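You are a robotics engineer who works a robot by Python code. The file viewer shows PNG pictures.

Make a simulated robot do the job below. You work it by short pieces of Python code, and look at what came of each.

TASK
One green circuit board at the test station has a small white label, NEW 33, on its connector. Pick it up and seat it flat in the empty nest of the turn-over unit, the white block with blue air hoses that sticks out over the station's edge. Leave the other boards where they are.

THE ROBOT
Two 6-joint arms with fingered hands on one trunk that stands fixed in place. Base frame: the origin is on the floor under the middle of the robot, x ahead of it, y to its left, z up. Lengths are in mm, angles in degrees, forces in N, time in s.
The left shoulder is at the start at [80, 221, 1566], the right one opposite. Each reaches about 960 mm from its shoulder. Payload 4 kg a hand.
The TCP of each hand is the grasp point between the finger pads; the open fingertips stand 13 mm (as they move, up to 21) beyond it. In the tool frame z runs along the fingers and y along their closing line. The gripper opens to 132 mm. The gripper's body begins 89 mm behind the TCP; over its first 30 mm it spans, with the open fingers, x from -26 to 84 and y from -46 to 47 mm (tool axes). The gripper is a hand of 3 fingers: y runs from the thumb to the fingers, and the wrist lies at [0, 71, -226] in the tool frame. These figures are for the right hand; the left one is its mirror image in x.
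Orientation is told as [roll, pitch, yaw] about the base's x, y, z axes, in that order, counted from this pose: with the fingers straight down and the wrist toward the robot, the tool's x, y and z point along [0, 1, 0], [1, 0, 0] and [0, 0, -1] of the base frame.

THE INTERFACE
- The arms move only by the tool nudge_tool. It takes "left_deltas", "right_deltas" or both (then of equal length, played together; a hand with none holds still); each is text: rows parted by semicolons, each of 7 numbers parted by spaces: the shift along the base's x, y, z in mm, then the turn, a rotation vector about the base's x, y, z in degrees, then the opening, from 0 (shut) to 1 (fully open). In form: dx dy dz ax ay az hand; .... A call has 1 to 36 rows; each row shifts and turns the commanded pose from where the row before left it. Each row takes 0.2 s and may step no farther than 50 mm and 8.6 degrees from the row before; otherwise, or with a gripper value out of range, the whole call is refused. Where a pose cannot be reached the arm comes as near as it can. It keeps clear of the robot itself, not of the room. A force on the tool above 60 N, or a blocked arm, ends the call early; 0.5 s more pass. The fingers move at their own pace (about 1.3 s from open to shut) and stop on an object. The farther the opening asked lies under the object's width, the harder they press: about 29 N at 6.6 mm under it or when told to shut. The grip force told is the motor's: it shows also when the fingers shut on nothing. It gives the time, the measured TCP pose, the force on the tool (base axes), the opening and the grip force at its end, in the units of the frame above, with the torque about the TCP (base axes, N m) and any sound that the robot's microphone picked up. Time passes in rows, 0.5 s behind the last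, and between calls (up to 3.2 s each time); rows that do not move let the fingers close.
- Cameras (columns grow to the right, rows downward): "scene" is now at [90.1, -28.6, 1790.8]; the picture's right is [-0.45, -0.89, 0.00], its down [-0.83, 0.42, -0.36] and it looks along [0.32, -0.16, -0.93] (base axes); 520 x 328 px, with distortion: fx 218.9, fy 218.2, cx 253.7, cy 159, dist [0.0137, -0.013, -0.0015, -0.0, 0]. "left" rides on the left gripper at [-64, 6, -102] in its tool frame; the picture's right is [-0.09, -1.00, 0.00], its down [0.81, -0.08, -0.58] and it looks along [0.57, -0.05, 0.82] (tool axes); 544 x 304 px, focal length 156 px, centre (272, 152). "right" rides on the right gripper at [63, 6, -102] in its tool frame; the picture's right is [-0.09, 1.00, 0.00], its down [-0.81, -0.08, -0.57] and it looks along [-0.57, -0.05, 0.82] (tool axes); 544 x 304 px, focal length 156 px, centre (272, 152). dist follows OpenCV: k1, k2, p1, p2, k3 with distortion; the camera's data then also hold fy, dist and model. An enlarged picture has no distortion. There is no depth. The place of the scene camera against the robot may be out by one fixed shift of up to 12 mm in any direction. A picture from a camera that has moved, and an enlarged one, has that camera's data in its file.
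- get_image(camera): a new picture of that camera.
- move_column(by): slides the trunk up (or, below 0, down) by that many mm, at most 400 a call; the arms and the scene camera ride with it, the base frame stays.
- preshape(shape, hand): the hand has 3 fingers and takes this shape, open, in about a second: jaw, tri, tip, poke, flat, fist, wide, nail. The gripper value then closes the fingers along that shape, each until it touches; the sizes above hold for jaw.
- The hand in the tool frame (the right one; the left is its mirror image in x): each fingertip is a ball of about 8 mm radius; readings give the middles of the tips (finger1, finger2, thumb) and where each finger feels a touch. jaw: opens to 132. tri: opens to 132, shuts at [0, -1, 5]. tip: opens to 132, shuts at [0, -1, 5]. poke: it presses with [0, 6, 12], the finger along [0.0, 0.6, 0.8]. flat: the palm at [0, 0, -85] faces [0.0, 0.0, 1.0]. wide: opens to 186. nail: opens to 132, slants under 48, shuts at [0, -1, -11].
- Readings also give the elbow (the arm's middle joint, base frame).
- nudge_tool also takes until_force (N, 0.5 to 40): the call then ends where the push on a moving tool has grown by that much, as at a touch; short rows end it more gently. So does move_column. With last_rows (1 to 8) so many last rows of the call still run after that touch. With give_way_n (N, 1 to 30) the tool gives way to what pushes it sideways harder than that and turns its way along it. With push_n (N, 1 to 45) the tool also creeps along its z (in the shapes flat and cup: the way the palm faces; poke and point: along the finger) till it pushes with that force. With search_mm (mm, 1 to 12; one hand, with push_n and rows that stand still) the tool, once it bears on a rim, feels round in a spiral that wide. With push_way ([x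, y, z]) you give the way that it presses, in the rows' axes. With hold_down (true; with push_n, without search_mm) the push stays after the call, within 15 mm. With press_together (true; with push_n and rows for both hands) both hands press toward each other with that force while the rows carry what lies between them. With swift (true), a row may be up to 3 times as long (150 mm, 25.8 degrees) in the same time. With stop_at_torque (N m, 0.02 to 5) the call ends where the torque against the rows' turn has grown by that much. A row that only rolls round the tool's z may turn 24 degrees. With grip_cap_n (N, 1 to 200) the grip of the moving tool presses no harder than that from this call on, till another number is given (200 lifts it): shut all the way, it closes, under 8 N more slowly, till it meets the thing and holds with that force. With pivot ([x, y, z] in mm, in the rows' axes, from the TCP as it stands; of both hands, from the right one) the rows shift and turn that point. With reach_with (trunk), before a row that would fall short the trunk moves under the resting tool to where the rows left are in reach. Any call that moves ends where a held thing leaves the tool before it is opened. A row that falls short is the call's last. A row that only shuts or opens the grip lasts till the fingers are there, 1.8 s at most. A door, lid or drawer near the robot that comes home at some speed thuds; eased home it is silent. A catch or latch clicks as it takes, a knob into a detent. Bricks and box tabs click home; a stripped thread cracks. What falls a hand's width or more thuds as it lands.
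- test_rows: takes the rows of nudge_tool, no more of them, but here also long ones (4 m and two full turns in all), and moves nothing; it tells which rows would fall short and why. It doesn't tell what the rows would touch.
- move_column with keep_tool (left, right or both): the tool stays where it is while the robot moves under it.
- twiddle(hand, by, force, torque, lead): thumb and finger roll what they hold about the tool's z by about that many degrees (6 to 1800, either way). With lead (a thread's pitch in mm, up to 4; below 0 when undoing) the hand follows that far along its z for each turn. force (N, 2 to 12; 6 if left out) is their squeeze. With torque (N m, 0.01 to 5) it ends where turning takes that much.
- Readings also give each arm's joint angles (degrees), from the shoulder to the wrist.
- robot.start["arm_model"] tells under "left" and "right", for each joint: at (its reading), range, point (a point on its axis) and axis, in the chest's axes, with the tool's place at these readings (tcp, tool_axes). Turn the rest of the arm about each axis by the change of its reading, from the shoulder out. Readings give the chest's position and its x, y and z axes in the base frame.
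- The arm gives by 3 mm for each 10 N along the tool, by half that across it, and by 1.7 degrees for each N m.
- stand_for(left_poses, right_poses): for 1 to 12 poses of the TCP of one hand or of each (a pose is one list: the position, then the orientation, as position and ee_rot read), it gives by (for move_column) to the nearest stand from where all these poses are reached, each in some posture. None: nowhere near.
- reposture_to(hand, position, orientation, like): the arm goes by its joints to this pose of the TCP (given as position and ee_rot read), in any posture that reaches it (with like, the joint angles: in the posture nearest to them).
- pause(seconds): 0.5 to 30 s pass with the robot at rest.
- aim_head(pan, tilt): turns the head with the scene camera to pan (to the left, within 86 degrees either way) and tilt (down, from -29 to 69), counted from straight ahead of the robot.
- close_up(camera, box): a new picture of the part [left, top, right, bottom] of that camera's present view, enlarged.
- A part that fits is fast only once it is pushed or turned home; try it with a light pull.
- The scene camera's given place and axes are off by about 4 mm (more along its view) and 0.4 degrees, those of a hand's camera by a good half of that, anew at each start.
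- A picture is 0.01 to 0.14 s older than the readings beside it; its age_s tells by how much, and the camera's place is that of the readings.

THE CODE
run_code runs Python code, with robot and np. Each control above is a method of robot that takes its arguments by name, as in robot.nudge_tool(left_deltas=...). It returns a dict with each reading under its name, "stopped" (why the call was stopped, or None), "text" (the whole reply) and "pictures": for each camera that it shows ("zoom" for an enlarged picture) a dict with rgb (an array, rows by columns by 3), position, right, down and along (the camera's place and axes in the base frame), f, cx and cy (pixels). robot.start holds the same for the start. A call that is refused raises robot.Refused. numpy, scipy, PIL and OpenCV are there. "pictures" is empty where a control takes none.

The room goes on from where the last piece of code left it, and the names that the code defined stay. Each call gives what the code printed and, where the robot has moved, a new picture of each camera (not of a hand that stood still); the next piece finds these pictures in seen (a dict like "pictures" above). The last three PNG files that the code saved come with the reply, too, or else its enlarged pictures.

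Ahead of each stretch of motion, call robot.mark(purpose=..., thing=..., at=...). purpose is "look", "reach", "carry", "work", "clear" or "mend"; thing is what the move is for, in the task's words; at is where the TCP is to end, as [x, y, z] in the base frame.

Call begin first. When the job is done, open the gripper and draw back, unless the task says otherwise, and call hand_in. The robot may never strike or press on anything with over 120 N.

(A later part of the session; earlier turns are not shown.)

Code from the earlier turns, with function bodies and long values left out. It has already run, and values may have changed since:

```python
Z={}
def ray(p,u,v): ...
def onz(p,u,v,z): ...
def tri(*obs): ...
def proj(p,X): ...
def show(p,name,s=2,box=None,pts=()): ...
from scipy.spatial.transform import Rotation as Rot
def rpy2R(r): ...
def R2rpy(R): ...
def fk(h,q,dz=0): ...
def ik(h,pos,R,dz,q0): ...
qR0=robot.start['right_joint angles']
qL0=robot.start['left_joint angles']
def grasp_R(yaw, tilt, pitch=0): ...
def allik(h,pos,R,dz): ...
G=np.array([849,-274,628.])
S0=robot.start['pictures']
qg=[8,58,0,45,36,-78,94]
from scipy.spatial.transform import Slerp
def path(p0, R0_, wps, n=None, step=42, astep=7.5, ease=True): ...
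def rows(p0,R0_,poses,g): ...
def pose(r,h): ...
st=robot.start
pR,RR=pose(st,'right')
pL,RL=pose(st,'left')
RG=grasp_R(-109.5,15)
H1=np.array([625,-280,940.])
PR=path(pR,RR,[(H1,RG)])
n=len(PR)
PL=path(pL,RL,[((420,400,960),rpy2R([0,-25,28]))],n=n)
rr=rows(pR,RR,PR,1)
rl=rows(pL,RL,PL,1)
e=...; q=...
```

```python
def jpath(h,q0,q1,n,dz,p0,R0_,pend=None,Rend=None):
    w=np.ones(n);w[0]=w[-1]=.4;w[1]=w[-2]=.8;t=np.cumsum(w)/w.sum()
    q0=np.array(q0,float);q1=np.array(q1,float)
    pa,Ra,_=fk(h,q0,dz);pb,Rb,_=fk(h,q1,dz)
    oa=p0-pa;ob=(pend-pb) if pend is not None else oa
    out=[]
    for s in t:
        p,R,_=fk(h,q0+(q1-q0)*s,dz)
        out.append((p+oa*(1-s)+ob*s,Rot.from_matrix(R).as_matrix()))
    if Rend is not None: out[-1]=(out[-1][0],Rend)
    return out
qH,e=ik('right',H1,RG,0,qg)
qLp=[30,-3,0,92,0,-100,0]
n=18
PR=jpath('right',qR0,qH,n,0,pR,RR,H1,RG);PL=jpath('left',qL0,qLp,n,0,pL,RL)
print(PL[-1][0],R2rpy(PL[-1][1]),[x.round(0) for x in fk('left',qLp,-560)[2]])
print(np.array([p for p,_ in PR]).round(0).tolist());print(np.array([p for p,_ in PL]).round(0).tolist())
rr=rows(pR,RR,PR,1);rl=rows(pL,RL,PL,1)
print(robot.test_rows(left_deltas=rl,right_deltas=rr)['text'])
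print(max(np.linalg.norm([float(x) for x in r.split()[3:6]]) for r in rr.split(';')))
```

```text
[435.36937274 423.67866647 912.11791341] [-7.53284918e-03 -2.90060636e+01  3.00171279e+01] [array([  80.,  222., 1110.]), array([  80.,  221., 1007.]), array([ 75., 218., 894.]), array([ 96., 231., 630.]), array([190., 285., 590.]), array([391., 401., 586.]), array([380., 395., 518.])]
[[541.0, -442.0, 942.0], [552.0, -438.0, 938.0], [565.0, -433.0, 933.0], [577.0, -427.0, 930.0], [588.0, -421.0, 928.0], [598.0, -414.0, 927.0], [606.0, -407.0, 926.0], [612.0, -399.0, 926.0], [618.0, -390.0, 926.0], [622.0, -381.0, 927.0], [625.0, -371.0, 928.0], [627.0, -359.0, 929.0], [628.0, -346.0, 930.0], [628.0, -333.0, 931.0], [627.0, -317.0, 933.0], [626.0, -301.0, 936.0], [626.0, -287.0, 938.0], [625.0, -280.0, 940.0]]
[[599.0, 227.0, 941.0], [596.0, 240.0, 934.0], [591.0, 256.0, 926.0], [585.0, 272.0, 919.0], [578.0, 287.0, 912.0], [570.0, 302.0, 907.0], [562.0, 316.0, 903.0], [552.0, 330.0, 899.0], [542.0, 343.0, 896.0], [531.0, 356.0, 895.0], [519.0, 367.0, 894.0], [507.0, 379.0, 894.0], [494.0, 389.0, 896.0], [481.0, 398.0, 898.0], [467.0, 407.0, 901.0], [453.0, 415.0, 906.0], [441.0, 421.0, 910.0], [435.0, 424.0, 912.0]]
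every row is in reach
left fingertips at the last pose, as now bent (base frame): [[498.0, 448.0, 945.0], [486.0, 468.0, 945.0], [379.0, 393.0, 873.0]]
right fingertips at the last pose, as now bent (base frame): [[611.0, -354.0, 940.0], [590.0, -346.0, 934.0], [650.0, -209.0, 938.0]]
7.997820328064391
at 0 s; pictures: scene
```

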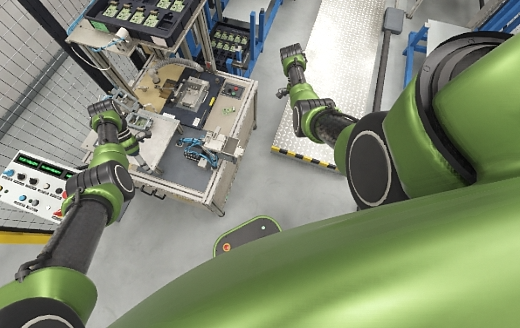

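```python
H1=np.array([625,-268,940.])
qH,e=ik('right',H1,RG,0,qg)
PR=jpath('right',qR0,qH,n,0,pR,RR,H1,RG)
rr=rows(pR,RR,PR,1)
robot.mark(purpose='reach',thing='green circuit board NEW 33',at=H1.tolist())
r1=robot.nudge_tool(left_deltas=rl,right_deltas=rr)
print(r1['text'])
A={}
A['cam']=robot.get_image(camera='right')['pictures']['right']
print(proj(A['cam'],(567,-140,770)),proj(A['cam'],(850,-250,613)))
```

```text
t: 5.0
left_position: [433.4, 424.3, 913.2]
left_ee_rot: [-0.1, -28.9, 29.7]
left_wrist_force: [0.6, 0.0, 0.2]
left_wrist_torque: [0.01, -0.02, -0.02]
left_opening: 132.1
left_finger_force: 0.1
left_shape: jaw
left_fingertips: [[-12.1, 74.5, 4.4], [12.4, 73.9, 5.1], [-0.1, -74.6, 4.5]]
left_joint angles: [30.3, -3.0, 0.0, 92.0, 0.0, -100.0, -0.5]
left_elbow: [97.1, 231.7, 1187.7]
right_position: [623.0, -268.0, 941.3]
right_ee_rot: [14.7, -0.3, -109.8]
right_wrist_force: [0.8, -0.1, 0.3]
right_wrist_torque: [-0.02, 0.0, -0.03]
right_opening: 131.6
right_finger_force: 0.0
right_shape: jaw
right_fingertips: [[11.6, 73.8, 5.5], [-11.8, 73.8, 5.1], [0.0, -74.5, 3.9]]
right_joint angles: [11.3, 14.9, 0.0, 72.6, 39.6, -71.3, 85.3]
right_elbow: [209.4, -248.3, 1217.2]
left joints allow a turn about the tool's z of: [170.0, -170.0]
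right joints allow a turn about the tool's z of: [70.0, -280.0]
trunk travel left (down, up): [-819.0, 21.0]
chest position: [3.7, 0.6, 1567.7]
chest axes: [[1.0, 0.0, -0.0021], [0.0, 1.0, -0.0001], [0.0021, 0.0001, 1.0]]
head pan, tilt: [-27.0, 68.8]
[228.80185602 167.33211733] [226.80495341  19.56713113]
at 5 s; pictures: scene, right, left
```

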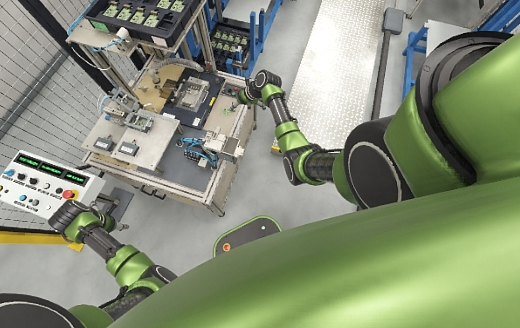

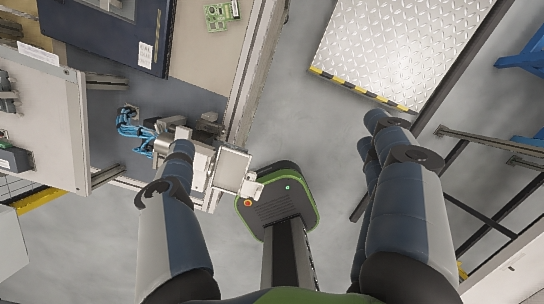

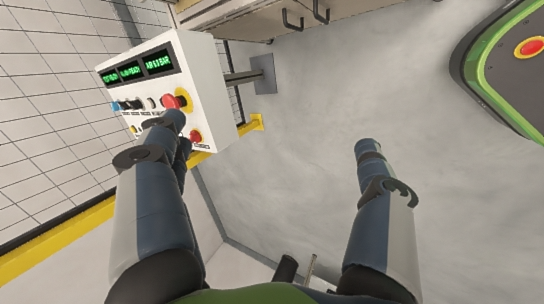

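```python
A['n']=robot.close_up(camera='right',box=[190,140,280,205])['pictures']['zoom']
A['b']=robot.close_up(camera='right',box=[180,0,270,50])['pictures']['zoom']
A['sn']=robot.close_up(camera='scene',box=[212,132,252,170])['pictures']['zoom']
A['sb']=robot.close_up(camera='scene',box=[210,95,250,121])['pictures']['zoom']
A['left']=seen['left'];A['scene']=seen['scene']
show(A['n'],'an.png',4,box=(150,20,410,290))
show(A['b'],'ab.png',4,box=(120,0,400,220))
show(A['sn'],'asn.png',4,box=(150,10,400,240))
```

```text
at 5 s; pictures: an.png, ab.png, asn.png
```

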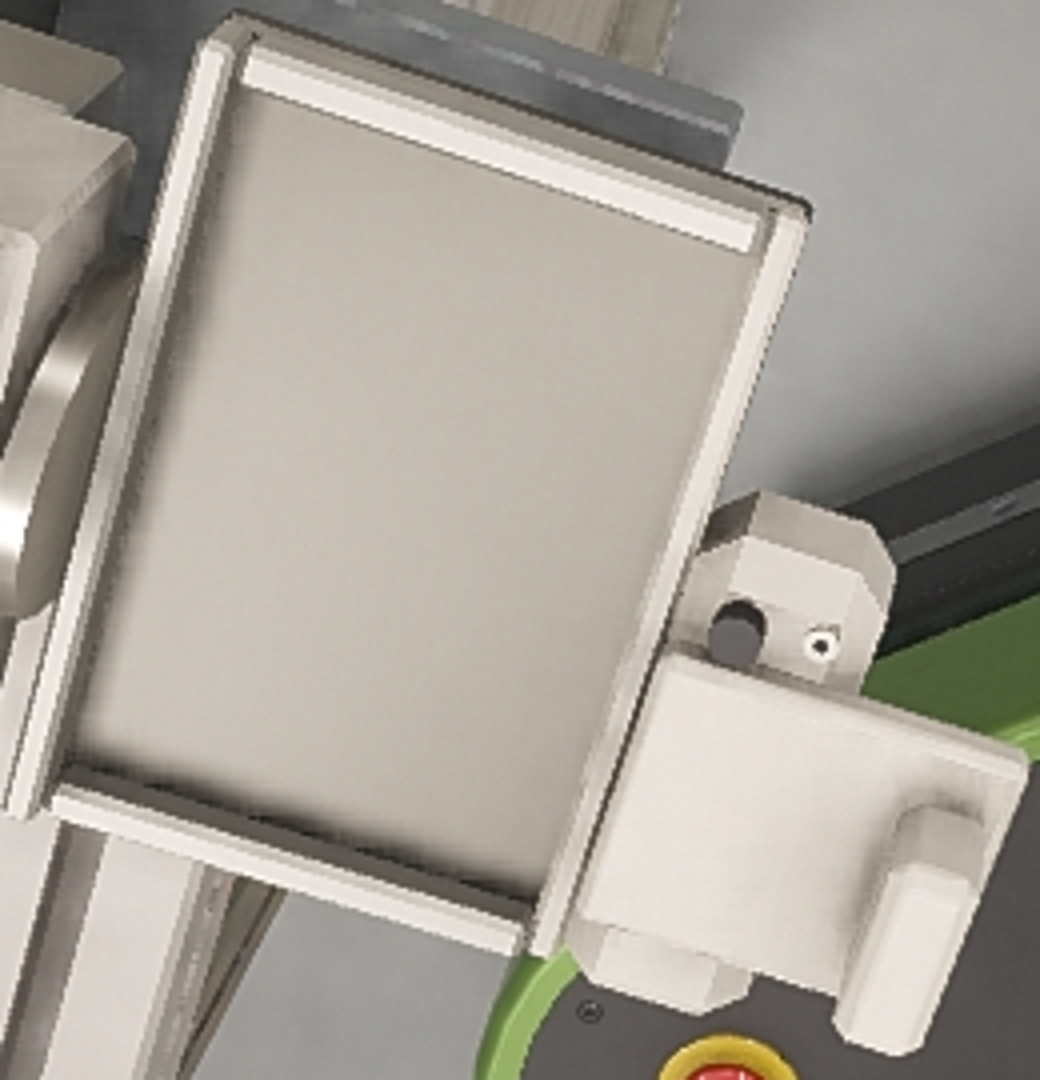

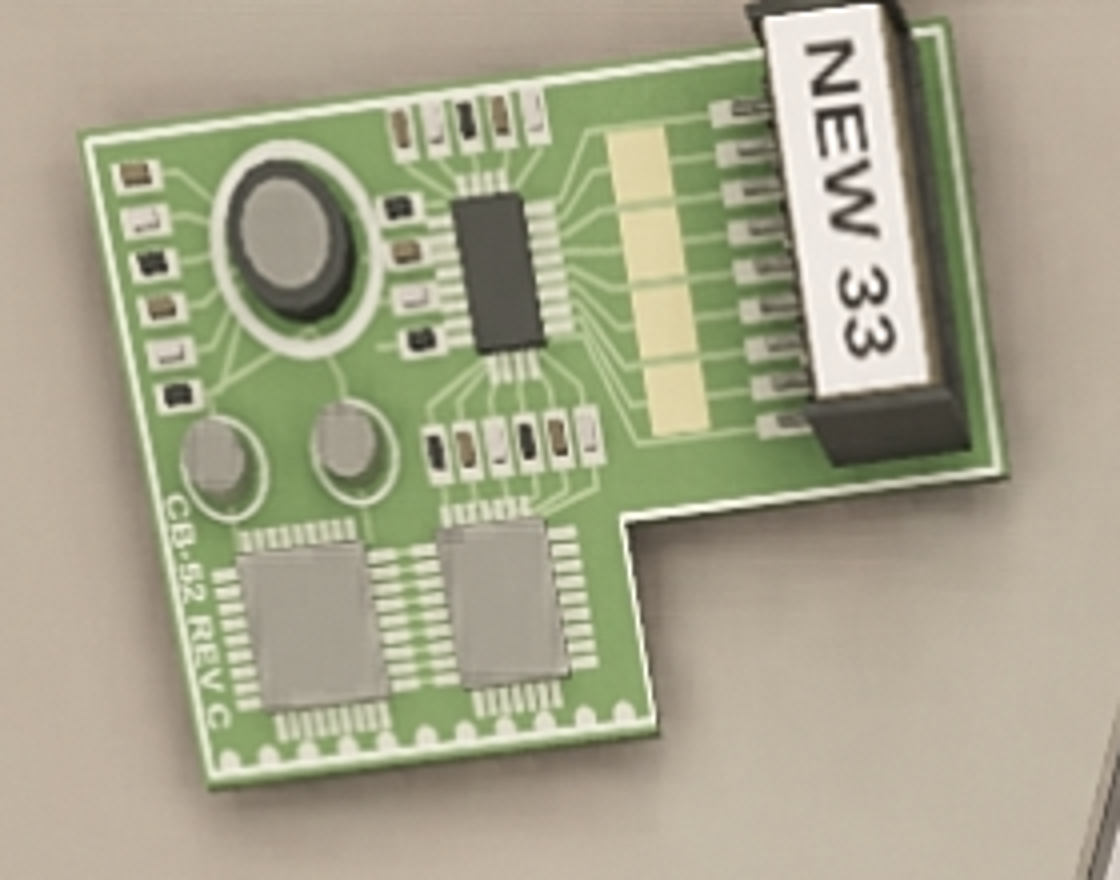

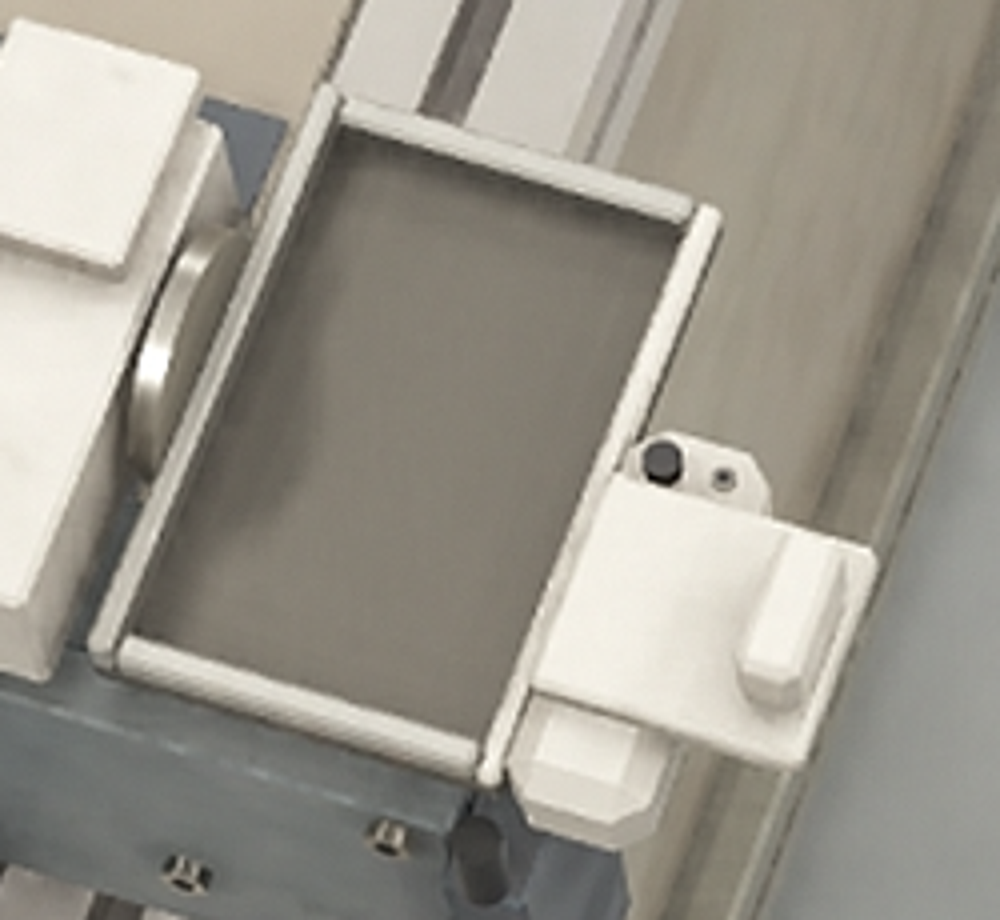

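```python
def V(p,box,s): return lambda x,y:(p,box[0]+x/s,box[1]+y/s)
an=V(A['n'],(150,20),4);asn=V(A['sn'],(150,10),4);ab=V(A['b'],(120,0),4);sb=V(Z['b'],(130,120),4)
for n_,a,b in [('FL',(213,47),(325,92)),('FR',(793,224),(708,212)),('NR',(543,948),(489,770)),('NL',(20,810),(100,643)),('screw',(820,646),(724,479)),('peg',(735,637),(661,463)),('plate',(1025,765),(872,555))]:
    print(n_,tri(an(*a),asn(*b)))
for n_,a,b in [('TL',(78,133),(107,200)),('BL',(208,785),(139,552)),('BM',(660,730),(508,515)),('BR',(1008,472),(796,368)),('TR',(947,18),(772,127)),('labBL',(820,396),(665,303)),('labBR',(930,385),(750,296)),('conBL',(835,466),(660,358)),('conBR',(970,449),(765,348))]:
    print(n_,tri(ab(*a),sb(*b)))
```

```text
FL (array([ 612.7, -149.1,  773.2]), [0.2, 0.2])
FR (array([ 569.6, -193. ,  769.6]), [0.3, 0.3])
NR (array([ 501.4, -124.9,  771.7]), [0.2, 0.2])
NL (array([544. , -82. , 775.5]), [0.0, 0.0])
screw (array([ 525.9, -174.9,  776.4]), [0.1, 0.1])
peg (array([ 531.6, -167.6,  778.2]), [0.2, 0.2])
plate (array([ 504.1, -189.1,  778. ]), [0.5, 0.5])
TL (array([ 901.8, -212.6,  598.6]), [1.4, 1.4])
BL (array([ 852.8, -195.1,  597.5]), [1.2, 1.2])
BM (array([ 838.4, -239.1,  594.6]), [1.2, 1.2])
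BR (array([ 843.5, -281.5,  591.1]), [1.0, 1.0])
TR (array([ 875.5, -293.4,  594.7]), [1.2, 1.2])
labBL (array([ 850.6, -267.9,  605.6]), [1.0, 1.0])
labBR (array([ 847.2, -278. ,  604.8]), [1.0, 1.0])
conBL (array([ 849.6, -266. ,  595.8]), [0.8, 0.8])
conBR (array([ 845.7, -278.8,  594.4]), [0.7, 0.7])
at 5 s; pictures: none, as the robot has not moved
```

```python
print('panel corner',tri((Z['lp'],367,197),(A['left'],215,152)),tri((Z['lp'],228,107),(A['left'],176,30)))
robot.mark(purpose='reach',thing='green circuit board NEW 33',at=[850,-275,690])
r2=robot.move_column(by=-310,keep_tool='right')
print(r2['text'])
```

```text
panel corner (array([526.4, 657.6, 800.4]), [0.9, 0.9]) (array([687.1, 494.6, 797. ]), [1.1, 1.1])
t: 10.2
left_position: [433.4, 425.2, 604.2]
left_ee_rot: [-0.1, -28.9, 29.7]
left_wrist_force: [0.2, 0.1, 0.5]
left_wrist_torque: [0.01, 0.0, 0.0]
left_opening: 132.1
left_finger_force: 0.0
left_shape: jaw
left_fingertips: [[-12.1, 74.5, 4.4], [12.4, 73.9, 5.1], [-0.1, -74.6, 4.5]]
left_joint angles: [30.2, -3.0, 0.0, 92.1, 0.0, -100.1, -0.4]
left_elbow: [96.8, 230.8, 879.0]
right_position: [623.1, -267.8, 940.2]
right_ee_rot: [14.7, -0.3, -109.8]
right_wrist_force: [0.6, -1.5, 0.3]
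right_wrist_torque: [0.01, -0.01, -0.02]
right_opening: 131.6
right_finger_force: 0.1
right_shape: jaw
right_fingertips: [[11.6, 73.8, 5.5], [-11.8, 73.8, 5.1], [0.0, -74.5, 3.9]]
right_joint angles: [11.3, 27.7, 0.0, 108.3, 39.8, -109.5, 115.7]
right_elbow: [282.9, -263.1, 942.1]
trunk travel left (down, up): [-509.0, 331.0]
chest position: [3.1, 0.2, 1255.3]
chest axes: [[1.0, 0.0, -0.0023], [0.0, 1.0, -0.0001], [0.0023, 0.0001, 1.0]]
head pan, tilt: [-27.0, 68.8]
at 10 s; pictures: scene, left
```

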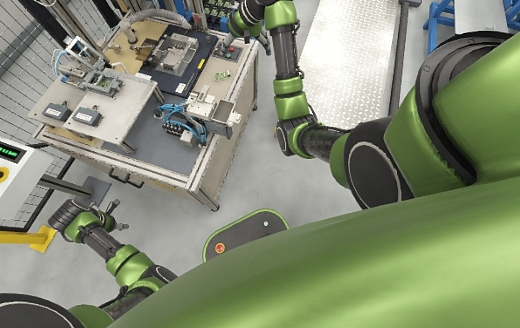

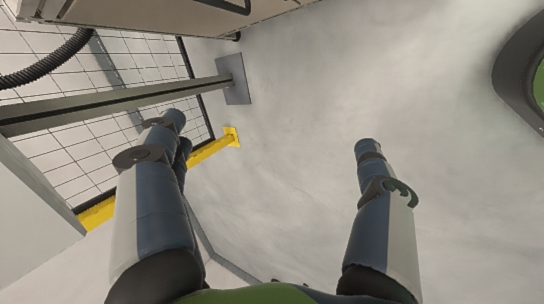

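```python
B={}
B['sn']=robot.close_up(camera='scene',box=[200,90,250,135])['pictures']['zoom']
B['sb']=robot.close_up(camera='scene',box=[205,62,245,88])['pictures']['zoom']
o,d=ray(Z['sh'],437,40);ft=onz(Z['sh'],470,180,600)
t=np.dot(ft[:2]-o[:2],d[:2])/np.dot(d[:2],d[:2]);print('shelf post top',o+t*d,ft)
r3=robot.preshape(shape='tip',hand='right')
print(r3['right_fingertips'],r3['right_opening'],r3['right_position'])
p,R=pose(r3,'right')
H2=np.array([835,-272,940.])
PP=path(p,R,[(H2,RG)])
g=np.linspace(1,.38,len(PP)+1)[1:]
rr=rows(p,R,PP,g)
print(robot.test_rows(right_deltas=rr)['text'])
```

```text
shelf post top [1201.57558265 -284.21528351  998.00783594] [1201.28404078 -285.48297638  600.        ]
[[11.6, 73.8, 5.5], [-11.8, 73.8, 5.1], [0.0, -74.5, 3.9]] 131.6 [623.1, -267.9, 940.0]
every row is in reach
right fingertips at the last pose, as now bent (base frame): [[824.0, -345.0, 939.0], [802.0, -338.0, 933.0], [862.0, -201.0, 937.0]]
at 11 s; pictures: scene, 035_zoom.png, 036_zoom.png
```

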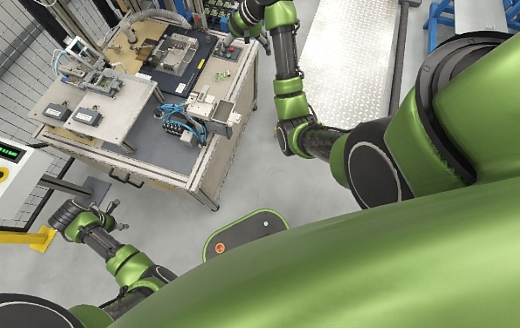

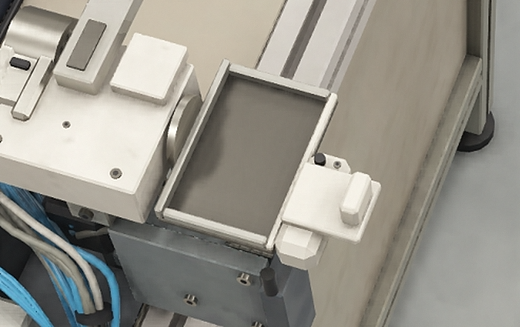

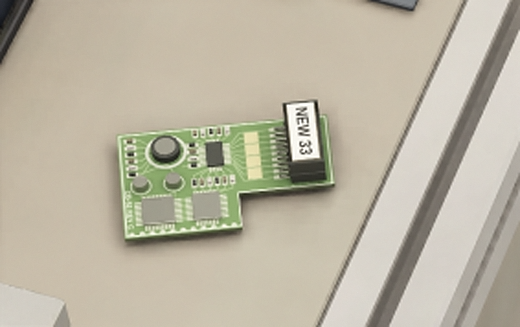

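```python
robot.mark(purpose='reach',thing='green circuit board NEW 33',at=[850,-275,690])
r4=robot.nudge_tool(right_deltas=rr)
print(r4['text'])
C={}
C['cam']=robot.get_image(camera='right')['pictures']['right']
u,v=proj(C['cam'],(865,-250,600));print(u,v)
C['b']=robot.close_up(camera='right',box=[int(u-45),int(v-26),int(u+45),int(v+26)])['pictures']['zoom']
show(C['b'],'cb.png',2)
```

```text
t: 13.2
left_position: [433.4, 425.3, 603.9]
left_ee_rot: [-0.1, -28.9, 29.7]
left_wrist_force: [0.0, 0.6, -0.3]
left_wrist_torque: [0.0, -0.01, 0.02]
left_opening: 132.1
left_finger_force: 0.0
left_shape: jaw
left_fingertips: [[-12.1, 74.5, 4.4], [12.4, 73.9, 5.1], [-0.1, -74.6, 4.5]]
left_joint angles: [30.3, -3.1, 0.0, 92.2, 0.0, -100.0, -0.5]
left_elbow: [94.1, 227.5, 877.5]
right_position: [836.9, -271.5, 940.2]
right_ee_rot: [15.1, 0.3, -109.0]
right_wrist_force: [0.4, -0.5, 0.2]
right_wrist_torque: [0.01, -0.01, 0.0]
right_opening: 44.7
right_finger_force: 0.1
right_shape: tip
right_fingertips: [[11.1, 31.5, 5.3], [-11.8, 30.8, 4.6], [-0.2, -29.1, 3.2]]
right_joint angles: [8.4, 59.5, 0.0, 47.1, 37.0, -84.5, 99.0]
right_elbow: [417.0, -270.5, 1102.0]
right joints allow a turn about the tool's z of: [60.0, -20.0]
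trunk travel left (down, up): [-509.0, 331.0]
chest position: [4.1, 0.7, 1256.7]
chest axes: [[1.0, 0.0, -0.0029], [0.0, 1.0, -0.0001], [0.0029, 0.0001, 1.0]]
head pan, tilt: [-27.0, 68.8]
264.50949269171764 100.86866564005314
at 13 s; pictures: scene, right, cb.png
```

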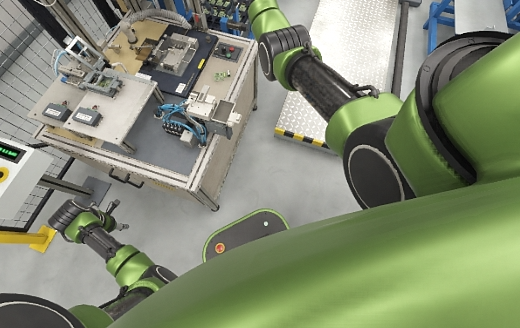

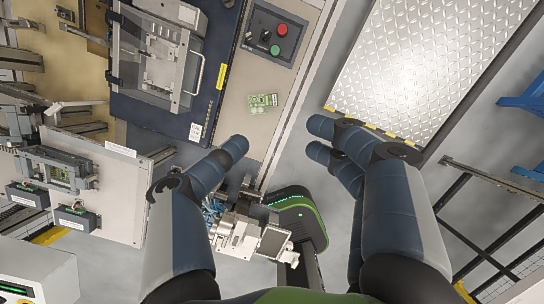

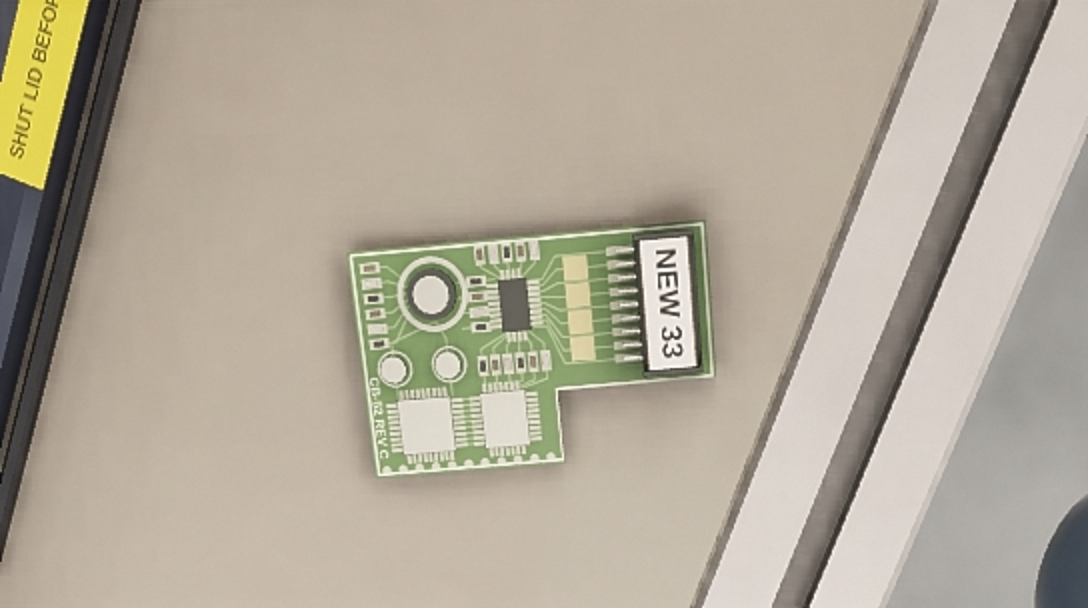

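```python
C['n']=robot.close_up(camera='right',box=[235,215,315,270])['pictures']['zoom']
print(C['n']['f'],C['b']['f'])
show(C['b'],'cb.png',5,box=(165,100,370,250))
show(C['n'],'cn.png',4,box=(140,20,400,290))
show(B['sn'],'bsn.png',4,box=(140,45,390,275))
```

```text
859.6 909.2
at 13 s; pictures: cb.png, cn.png, bsn.png
```

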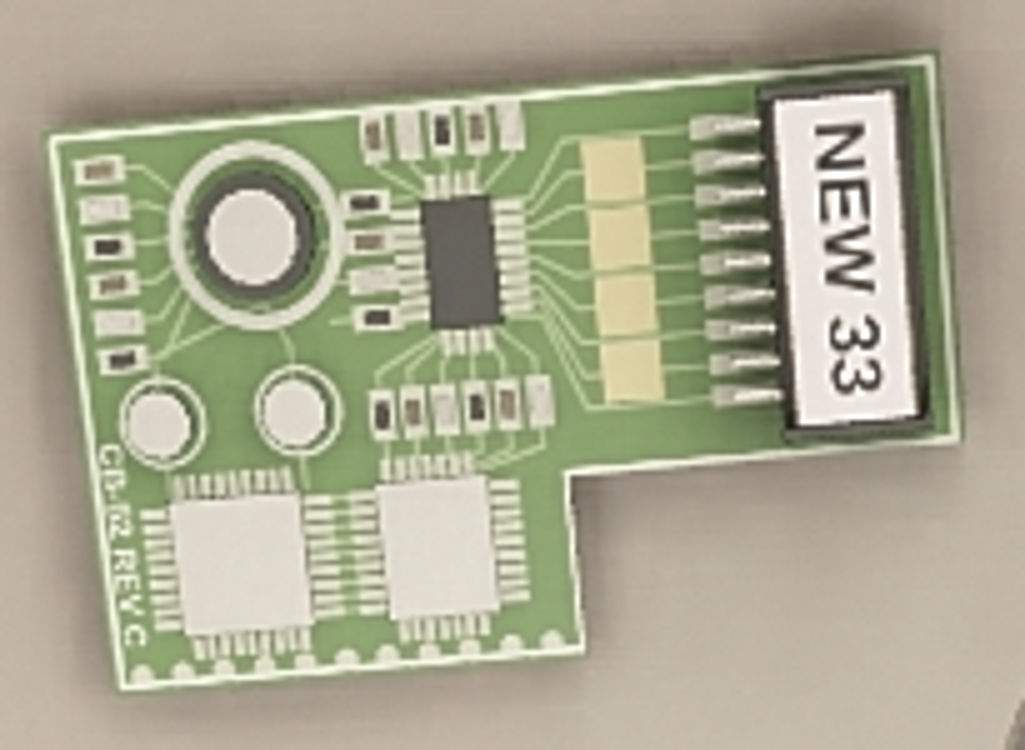

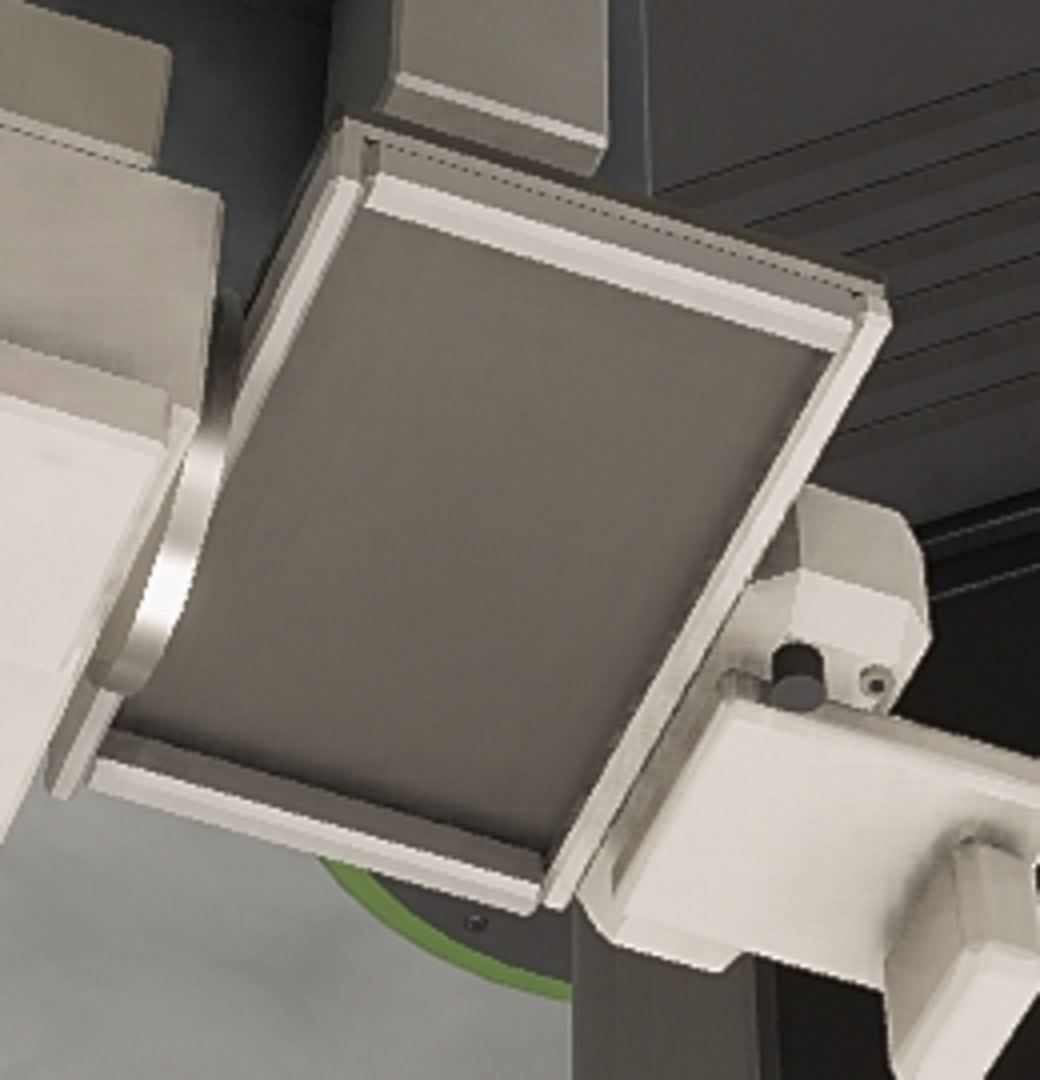

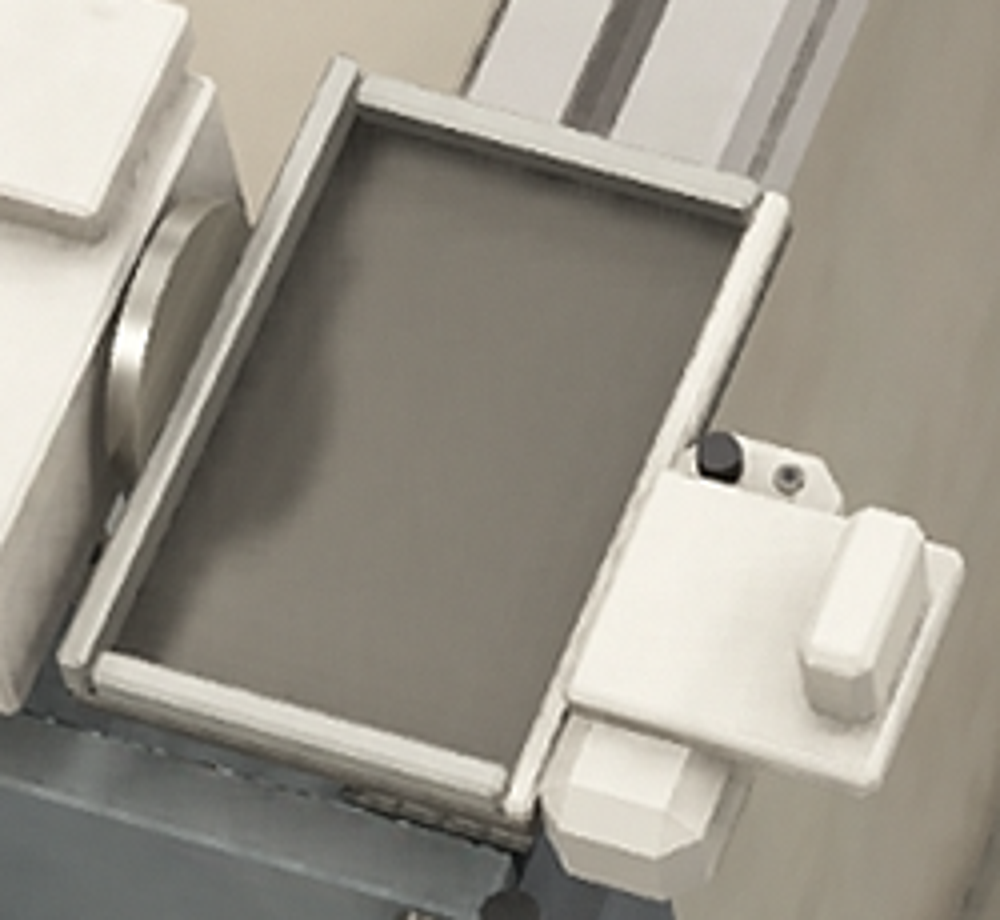

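```python
cb=V(C['b'],(165,100),5);cn=V(C['n'],(140,20),4);bsn=V(B['sn'],(140,45),4)
BP={}
for n_,a,b in [('TL',(78,133),(45,130)),('BL',(208,785),(117,694)),('BM',(660,730),(588,657)),('BR',(1008,472),(964,444)),('TR',(947,18),(938,50)),('labBL',(820,396),(797,425)),('labBR',(930,385),(917,414)),('labTL',(763,18),(775,99)),('cap',(283,230),(251,237)),('pad',(653,435),(607,402))]:
    BP[n_]=tri(ab(*a),cb(*b));print(n_,BP[n_])
for n_,a,b,c in [('FL',(213,47),(345,185),(345,65)),('FR',(793,224),(880,320),(775,200)),('NR',(543,948),(556,902),(519,803)),('NL',(20,810),(60,794),(73,655)),('screw',(820,646),(877,685),(789,477)),('peg',(735,637),(798,692),(718,452))]:
    print(n_,tri(an(*a),cn(*b)),tri(an(*a),cn(*b),bsn(*c)))
print('floor corner NR',tri(an(533,903),cn(545,852)),'NL',tri(an(70,765),cn(115,728)))
```

```text
TL (array([ 896.6, -214. ,  610.9]), [0.0, 0.0])
BL (array([ 848.2, -196.9,  610.9]), [0.2, 0.2])
BM (array([ 832.8, -239.9,  611.2]), [0.1, 0.1])
BR (array([ 836. , -280.8,  611.4]), [0.2, 0.2])
TR (array([ 868.9, -292.3,  610.7]), [0.1, 0.1])
labBL (array([ 844.5, -267.6,  621.5]), [0.3, 0.3])
labBR (array([ 840.9, -277.7,  621.3]), [0.1, 0.1])
labTL (array([ 871. , -277. ,  621.2]), [0.0, 0.0])
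cap (array([ 880.2, -227.9,  614.7]), [0.2, 0.2])
pad (array([ 853.3, -251.4,  611.2]), [0.0, 0.0])
FL (array([ 614.1, -152.9,  782. ]), [0.2, 0.2]) (array([ 611.8, -150.8,  777.7]), [1.7, 1.3, 0.9])
FR (array([ 572. , -195.8,  778.2]), [0.2, 0.2]) (array([ 569.1, -194. ,  773.6]), [1.5, 1.4, 0.9])
NR (array([ 505.2, -128.9,  779.1]), [0.3, 0.3]) (array([ 500.9, -125.9,  774.2]), [1.5, 1.5, 0.7])
NL (array([546.7, -86.4, 782.7]), [0.6, 0.6]) (array([543.7, -83.4, 778.7]), [1.5, 1.3, 0.6])
screw (array([ 529.3, -177.8,  783.9]), [0.2, 0.2]) (array([ 525.8, -175.9,  779.6]), [1.3, 1.3, 0.7])
peg (array([ 535.3, -171. ,  786.9]), [0.4, 0.4]) (array([ 531.7, -168.8,  782.3]), [1.5, 1.4, 0.7])
floor corner NR (array([ 509.5, -129.3,  776.3]), [0.2, 0.2]) NL (array([547.7, -92.3, 777.9]), [0.3, 0.3])
at 13 s; pictures: none, as the robot has not moved
```

```python
def plane(a,b):
    o,d1=ray(*a);_,d2=ray(*b);n=np.cross(d1,d2);return o,n/np.linalg.norm(n)
def line3(a1,a2,b1,b2):
    o,n=plane(b1,b2);out=[]
    for a in (a1,a2):
        p,d=ray(*a);out.append(p+d*((o-p)@n)/(d@n))
    return np.array(out)
e1=np.array([np.cos(np.radians(-45)),np.sin(np.radians(-45)),0]);e2=np.array([-e1[1],e1[0],0])
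N0=np.array([559.5,-141,0])
def nn(X): X=np.atleast_2d(X)-N0;return np.c_[X@e1,X@e2,X[:,2]].round(1).tolist()
print('near floor',nn(line3(an(70,765),an(533,903),cn(115,728),cn(545,852))))
print('near top in',nn(line3(an(58,785),an(522,925),cn(98,755),cn(540,882))))
print('near top out',nn(line3(an(50,808),an(512,952),cn(88,788),cn(530,915))))
print('far top in',nn(line3(an(243,84),an(750,253),cn(365,207),cn(837,353))))
print('far top out',nn(line3(an(252,47),an(760,215),cn(379,171),cn(853,319))))
print('far base',nn(line3(an(250,25),an(775,200),cn(370,140),cn(860,293))))
for X in [(614.1,-152.9,782),(572,-195.8,778.2),(505.2,-128.9,779.1),(546.7,-86.4,782.7)]: print(nn(X))
show(A['n'],'an1.png',9,box=(150,195,300,270))
show(C['n'],'cn1.png',9,box=(145,185,295,260))
show(C['n'],'cn2.png',8,box=(205,40,375,125))
```

```text
near floor [[-44.0, 26.5, 776.7], [-42.7, -27.3, 777.2]]
near top in [[-44.5, 26.5, 780.0], [-43.8, -27.0, 780.0]]
near top out [[-44.7, 25.8, 783.9], [-45.5, -27.0, 782.8]]
far top in [[44.1, 26.4, 781.4], [44.5, -27.0, 781.3]]
far top out [[47.5, 26.9, 779.6], [48.4, -26.7, 780.2]]
far base [[48.7, 28.2, 777.1], [49.3, -27.5, 777.4]]
[[47.0, 30.2, 782.0]]
[[47.6, -29.9, 778.2]]
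[[-47.0, -29.8, 779.1]]
[[-47.7, 29.6, 782.7]]
at 13 s; pictures: an1.png, cn1.png, cn2.png
```

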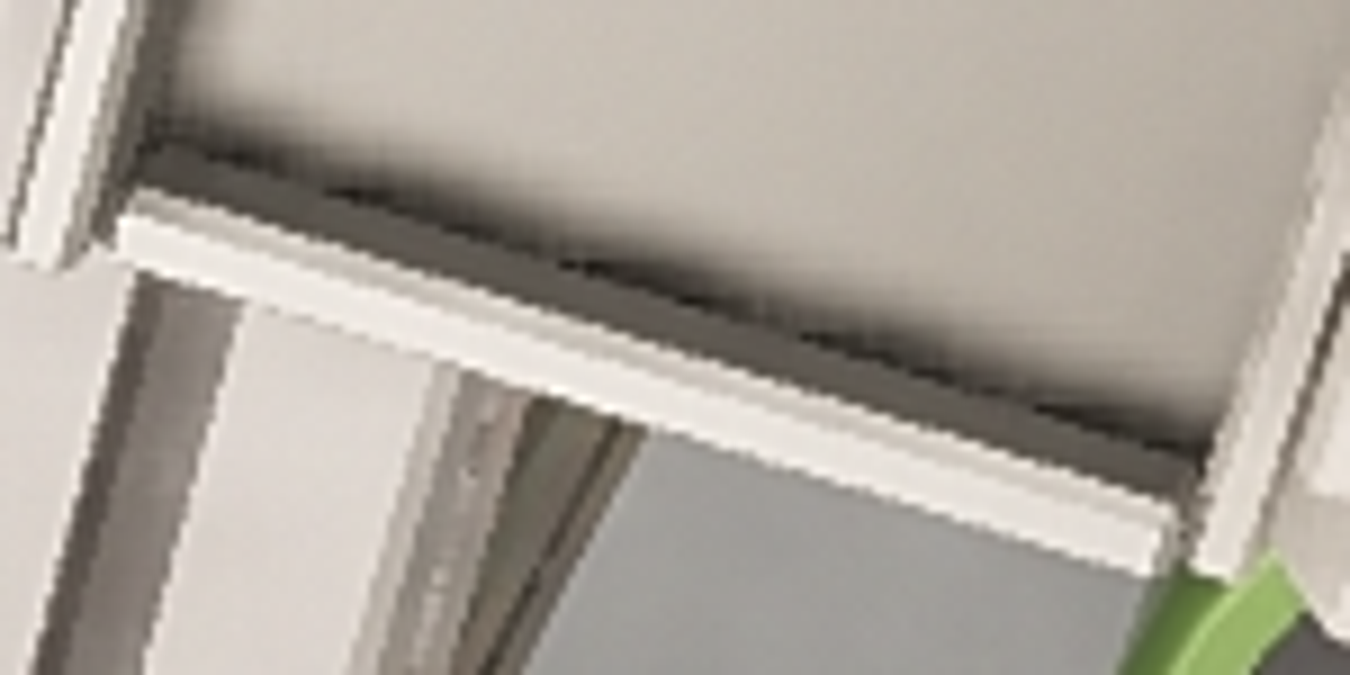

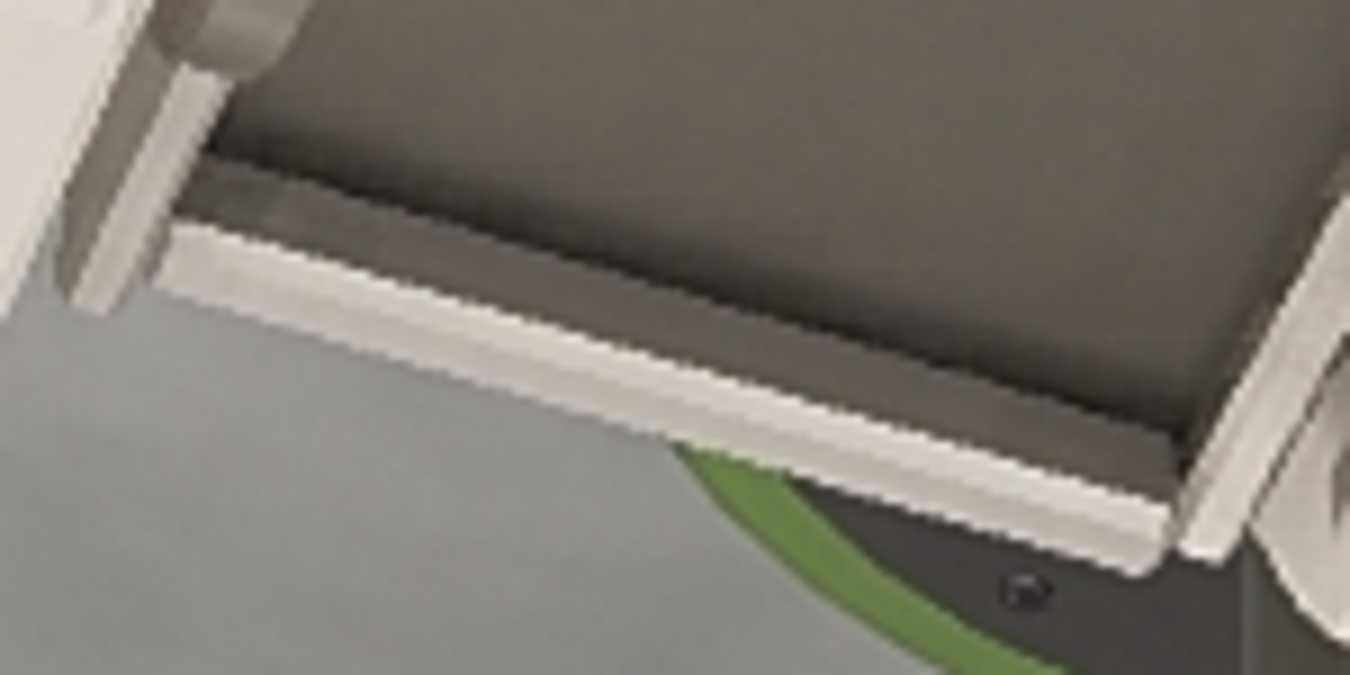

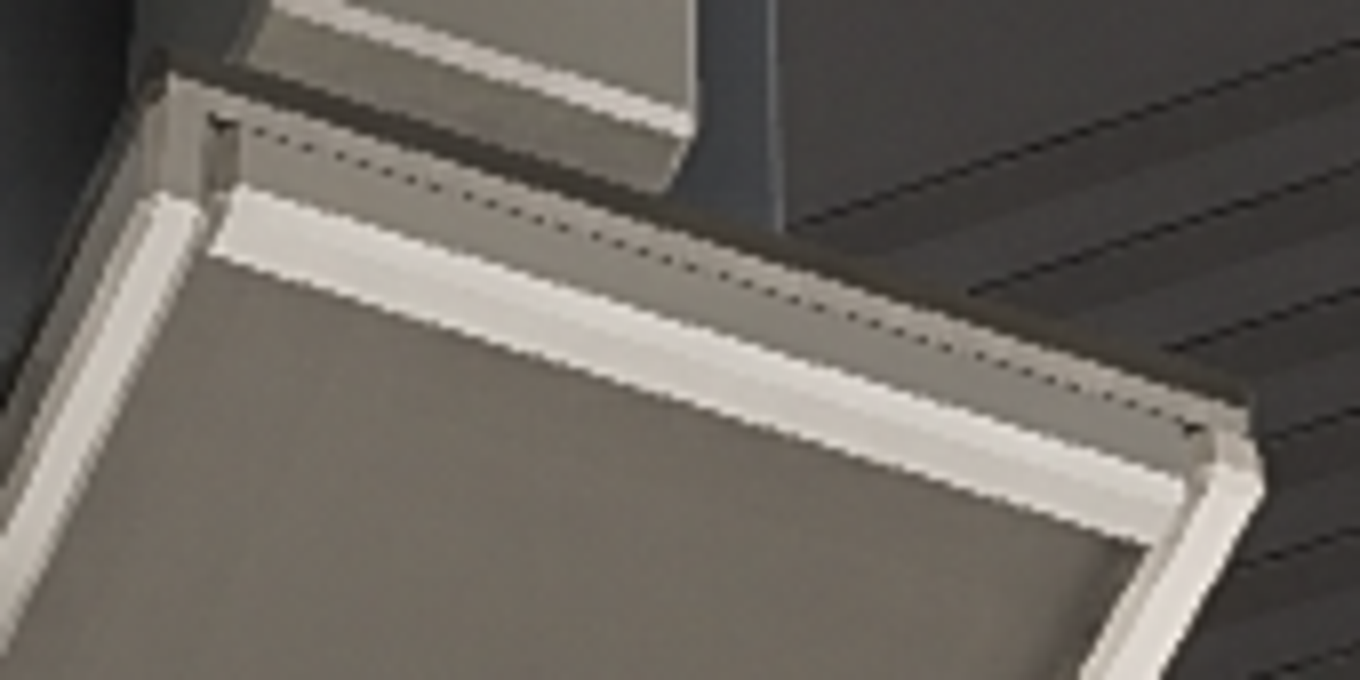

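```python
tips=np.array([[11.1,14.5,5.3],[-11.8,14.5,4.8],[-0.2,-14.5,3.6]])
for t in (11,13,15):
  for pt in (0,3,-3):
    R=grasp_R(-109.5,t,pt);T=(R@tips.T).T
    G=np.array([856,-277.3,621.])-T.mean(0)
    s=''
    for dz in (-580,-610,-640,-670):
        q,e=ik('right',G,R,dz,qg);P=fk('right',q,dz)[2]
        s+=' | %d el%.0f e%.1f ez%.0f'%(dz,q[3],e,P[3][2])
    print(t,pt,(T[:,2]-T[:,2].mean()).round(1),G.round(1),s)
print(fk('right',r4['right_joint angles'],-310)[0],r4['right_position'])
```

```text
11 0 [ 1.5 -2.4  1. ] [ 857.1 -272.6  625.5]  | -580 el12 e8.7 ez913 | -610 el12 e5.1 ez899 | -640 el12 e2.5 ez885 | -670 el12 e0.7 ez871
11 3 [ 1.  -2.9  2. ] [ 856.9 -272.8  625.8]  | -580 el12 e8.2 ez911 | -610 el12 e4.5 ez897 | -640 el12 e1.8 ez883 | -670 el15 e0.0 ez860
11 -3 [ 2.  -1.9 -0. ] [ 857.2 -272.3  625.3]  | -580 el12 e9.5 ez915 | -610 el12 e6.1 ez901 | -640 el12 e3.5 ez886 | -670 el12 e1.8 ez872
13 0 [ 1.8 -2.8  1. ] [ 856.9 -272.5  625.5]  | -580 el12 e3.8 ez913 | -610 el12 e0.2 ez898 | -640 el24 e0.0 ez848 | -670 el28 e0.0 ez821
13 3 [ 1.4 -3.3  1.9] [ 856.8 -272.7  625.8]  | -580 el12 e3.3 ez911 | -610 el17 e0.0 ez882 | -640 el25 e0.0 ez841 | -670 el29 e0.0 ez816
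13 -3 [ 2.3 -2.3 -0. ] [ 857.1 -272.3  625.3]  | -580 el12 e4.6 ez914 | -610 el12 e1.0 ez900 | -640 el21 e0.0 ez857 | -670 el26 e0.0 ez829
15 0 [ 2.2 -3.2  1. ] [ 856.8 -272.4  625.5]  | -580 el20 e0.0 ez888 | -610 el28 e0.0 ez848 | -640 el32 e0.0 ez820 | -670 el35 e0.0 ez798
15 3 [ 1.8 -3.7  1.9] [ 856.6 -272.7  625.7]  | -580 el21 e0.0 ez882 | -610 el29 e0.0 ez844 | -640 el33 e0.0 ez816 | -670 el36 e0.0 ez794
15 -3 [ 2.7 -2.7 -0. ] [ 856.9 -272.2  625.2]  | -580 el17 e0.0 ez899 | -610 el27 e0.0 ez854 | -640 el31 e0.0 ez826 | -670 el34 e0.0 ez804
[ 833.65535465 -270.6774589   943.26977627] [836.9, -271.5, 940.2]
at 13 s; pictures: none, as the robot has not moved
```

```python
robot.mark(purpose='reach',thing='green circuit board NEW 33',at=[837,-272,665])
r5=robot.move_column(by=-275)
print(r5['text'])
D={}
D['cam']=robot.get_image(camera='right')['pictures']['right']
u,v=proj(D['cam'],(860,-262,615));print(u,v)
D['b']=robot.close_up(camera='right',box=[int(u-100),int(v-50),int(u+100),int(v+90)])['pictures']['zoom']
show(D['b'],'db.png',2.5)
```

```text
t: 17.1
left_position: [432.9, 425.5, 328.5]
left_ee_rot: [-0.1, -28.9, 29.7]
left_wrist_force: [1.1, 0.2, 1.3]
left_wrist_torque: [0.0, 0.01, 0.0]
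left_opening: 132.1
left_finger_force: 0.0
left_shape: jaw
left_fingertips: [[-12.1, 74.5, 4.4], [12.4, 73.9, 5.1], [-0.1, -74.6, 4.5]]
left_joint angles: [30.3, -3.0, 0.0, 91.8, 0.0, -99.8, -0.5]
left_elbow: [95.7, 230.0, 604.5]
right_position: [837.0, -271.9, 666.1]
right_ee_rot: [15.2, 0.4, -109.2]
right_wrist_force: [0.3, 0.5, 1.2]
right_wrist_torque: [0.01, 0.01, 0.01]
right_opening: 49.4
right_finger_force: 0.0
right_shape: tip
right_fingertips: [[12.0, 32.3, 3.9], [-11.9, 33.4, 5.8], [-0.4, -34.6, 3.6]]
right_joint angles: [8.4, 59.6, 0.0, 46.7, 37.0, -84.2, 98.8]
right_elbow: [420.4, -269.6, 827.3]
trunk travel left (down, up): [-234.0, 606.0]
chest position: [2.4, 0.7, 981.9]
chest axes: [[1.0, 0.0, -0.0029], [0.0, 1.0, -0.0001], [0.0029, 0.0001, 1.0]]
head pan, tilt: [-27.0, 68.8]
256.13815491243963 111.21490862957802
at 17 s; pictures: scene, right, left, db.png
```

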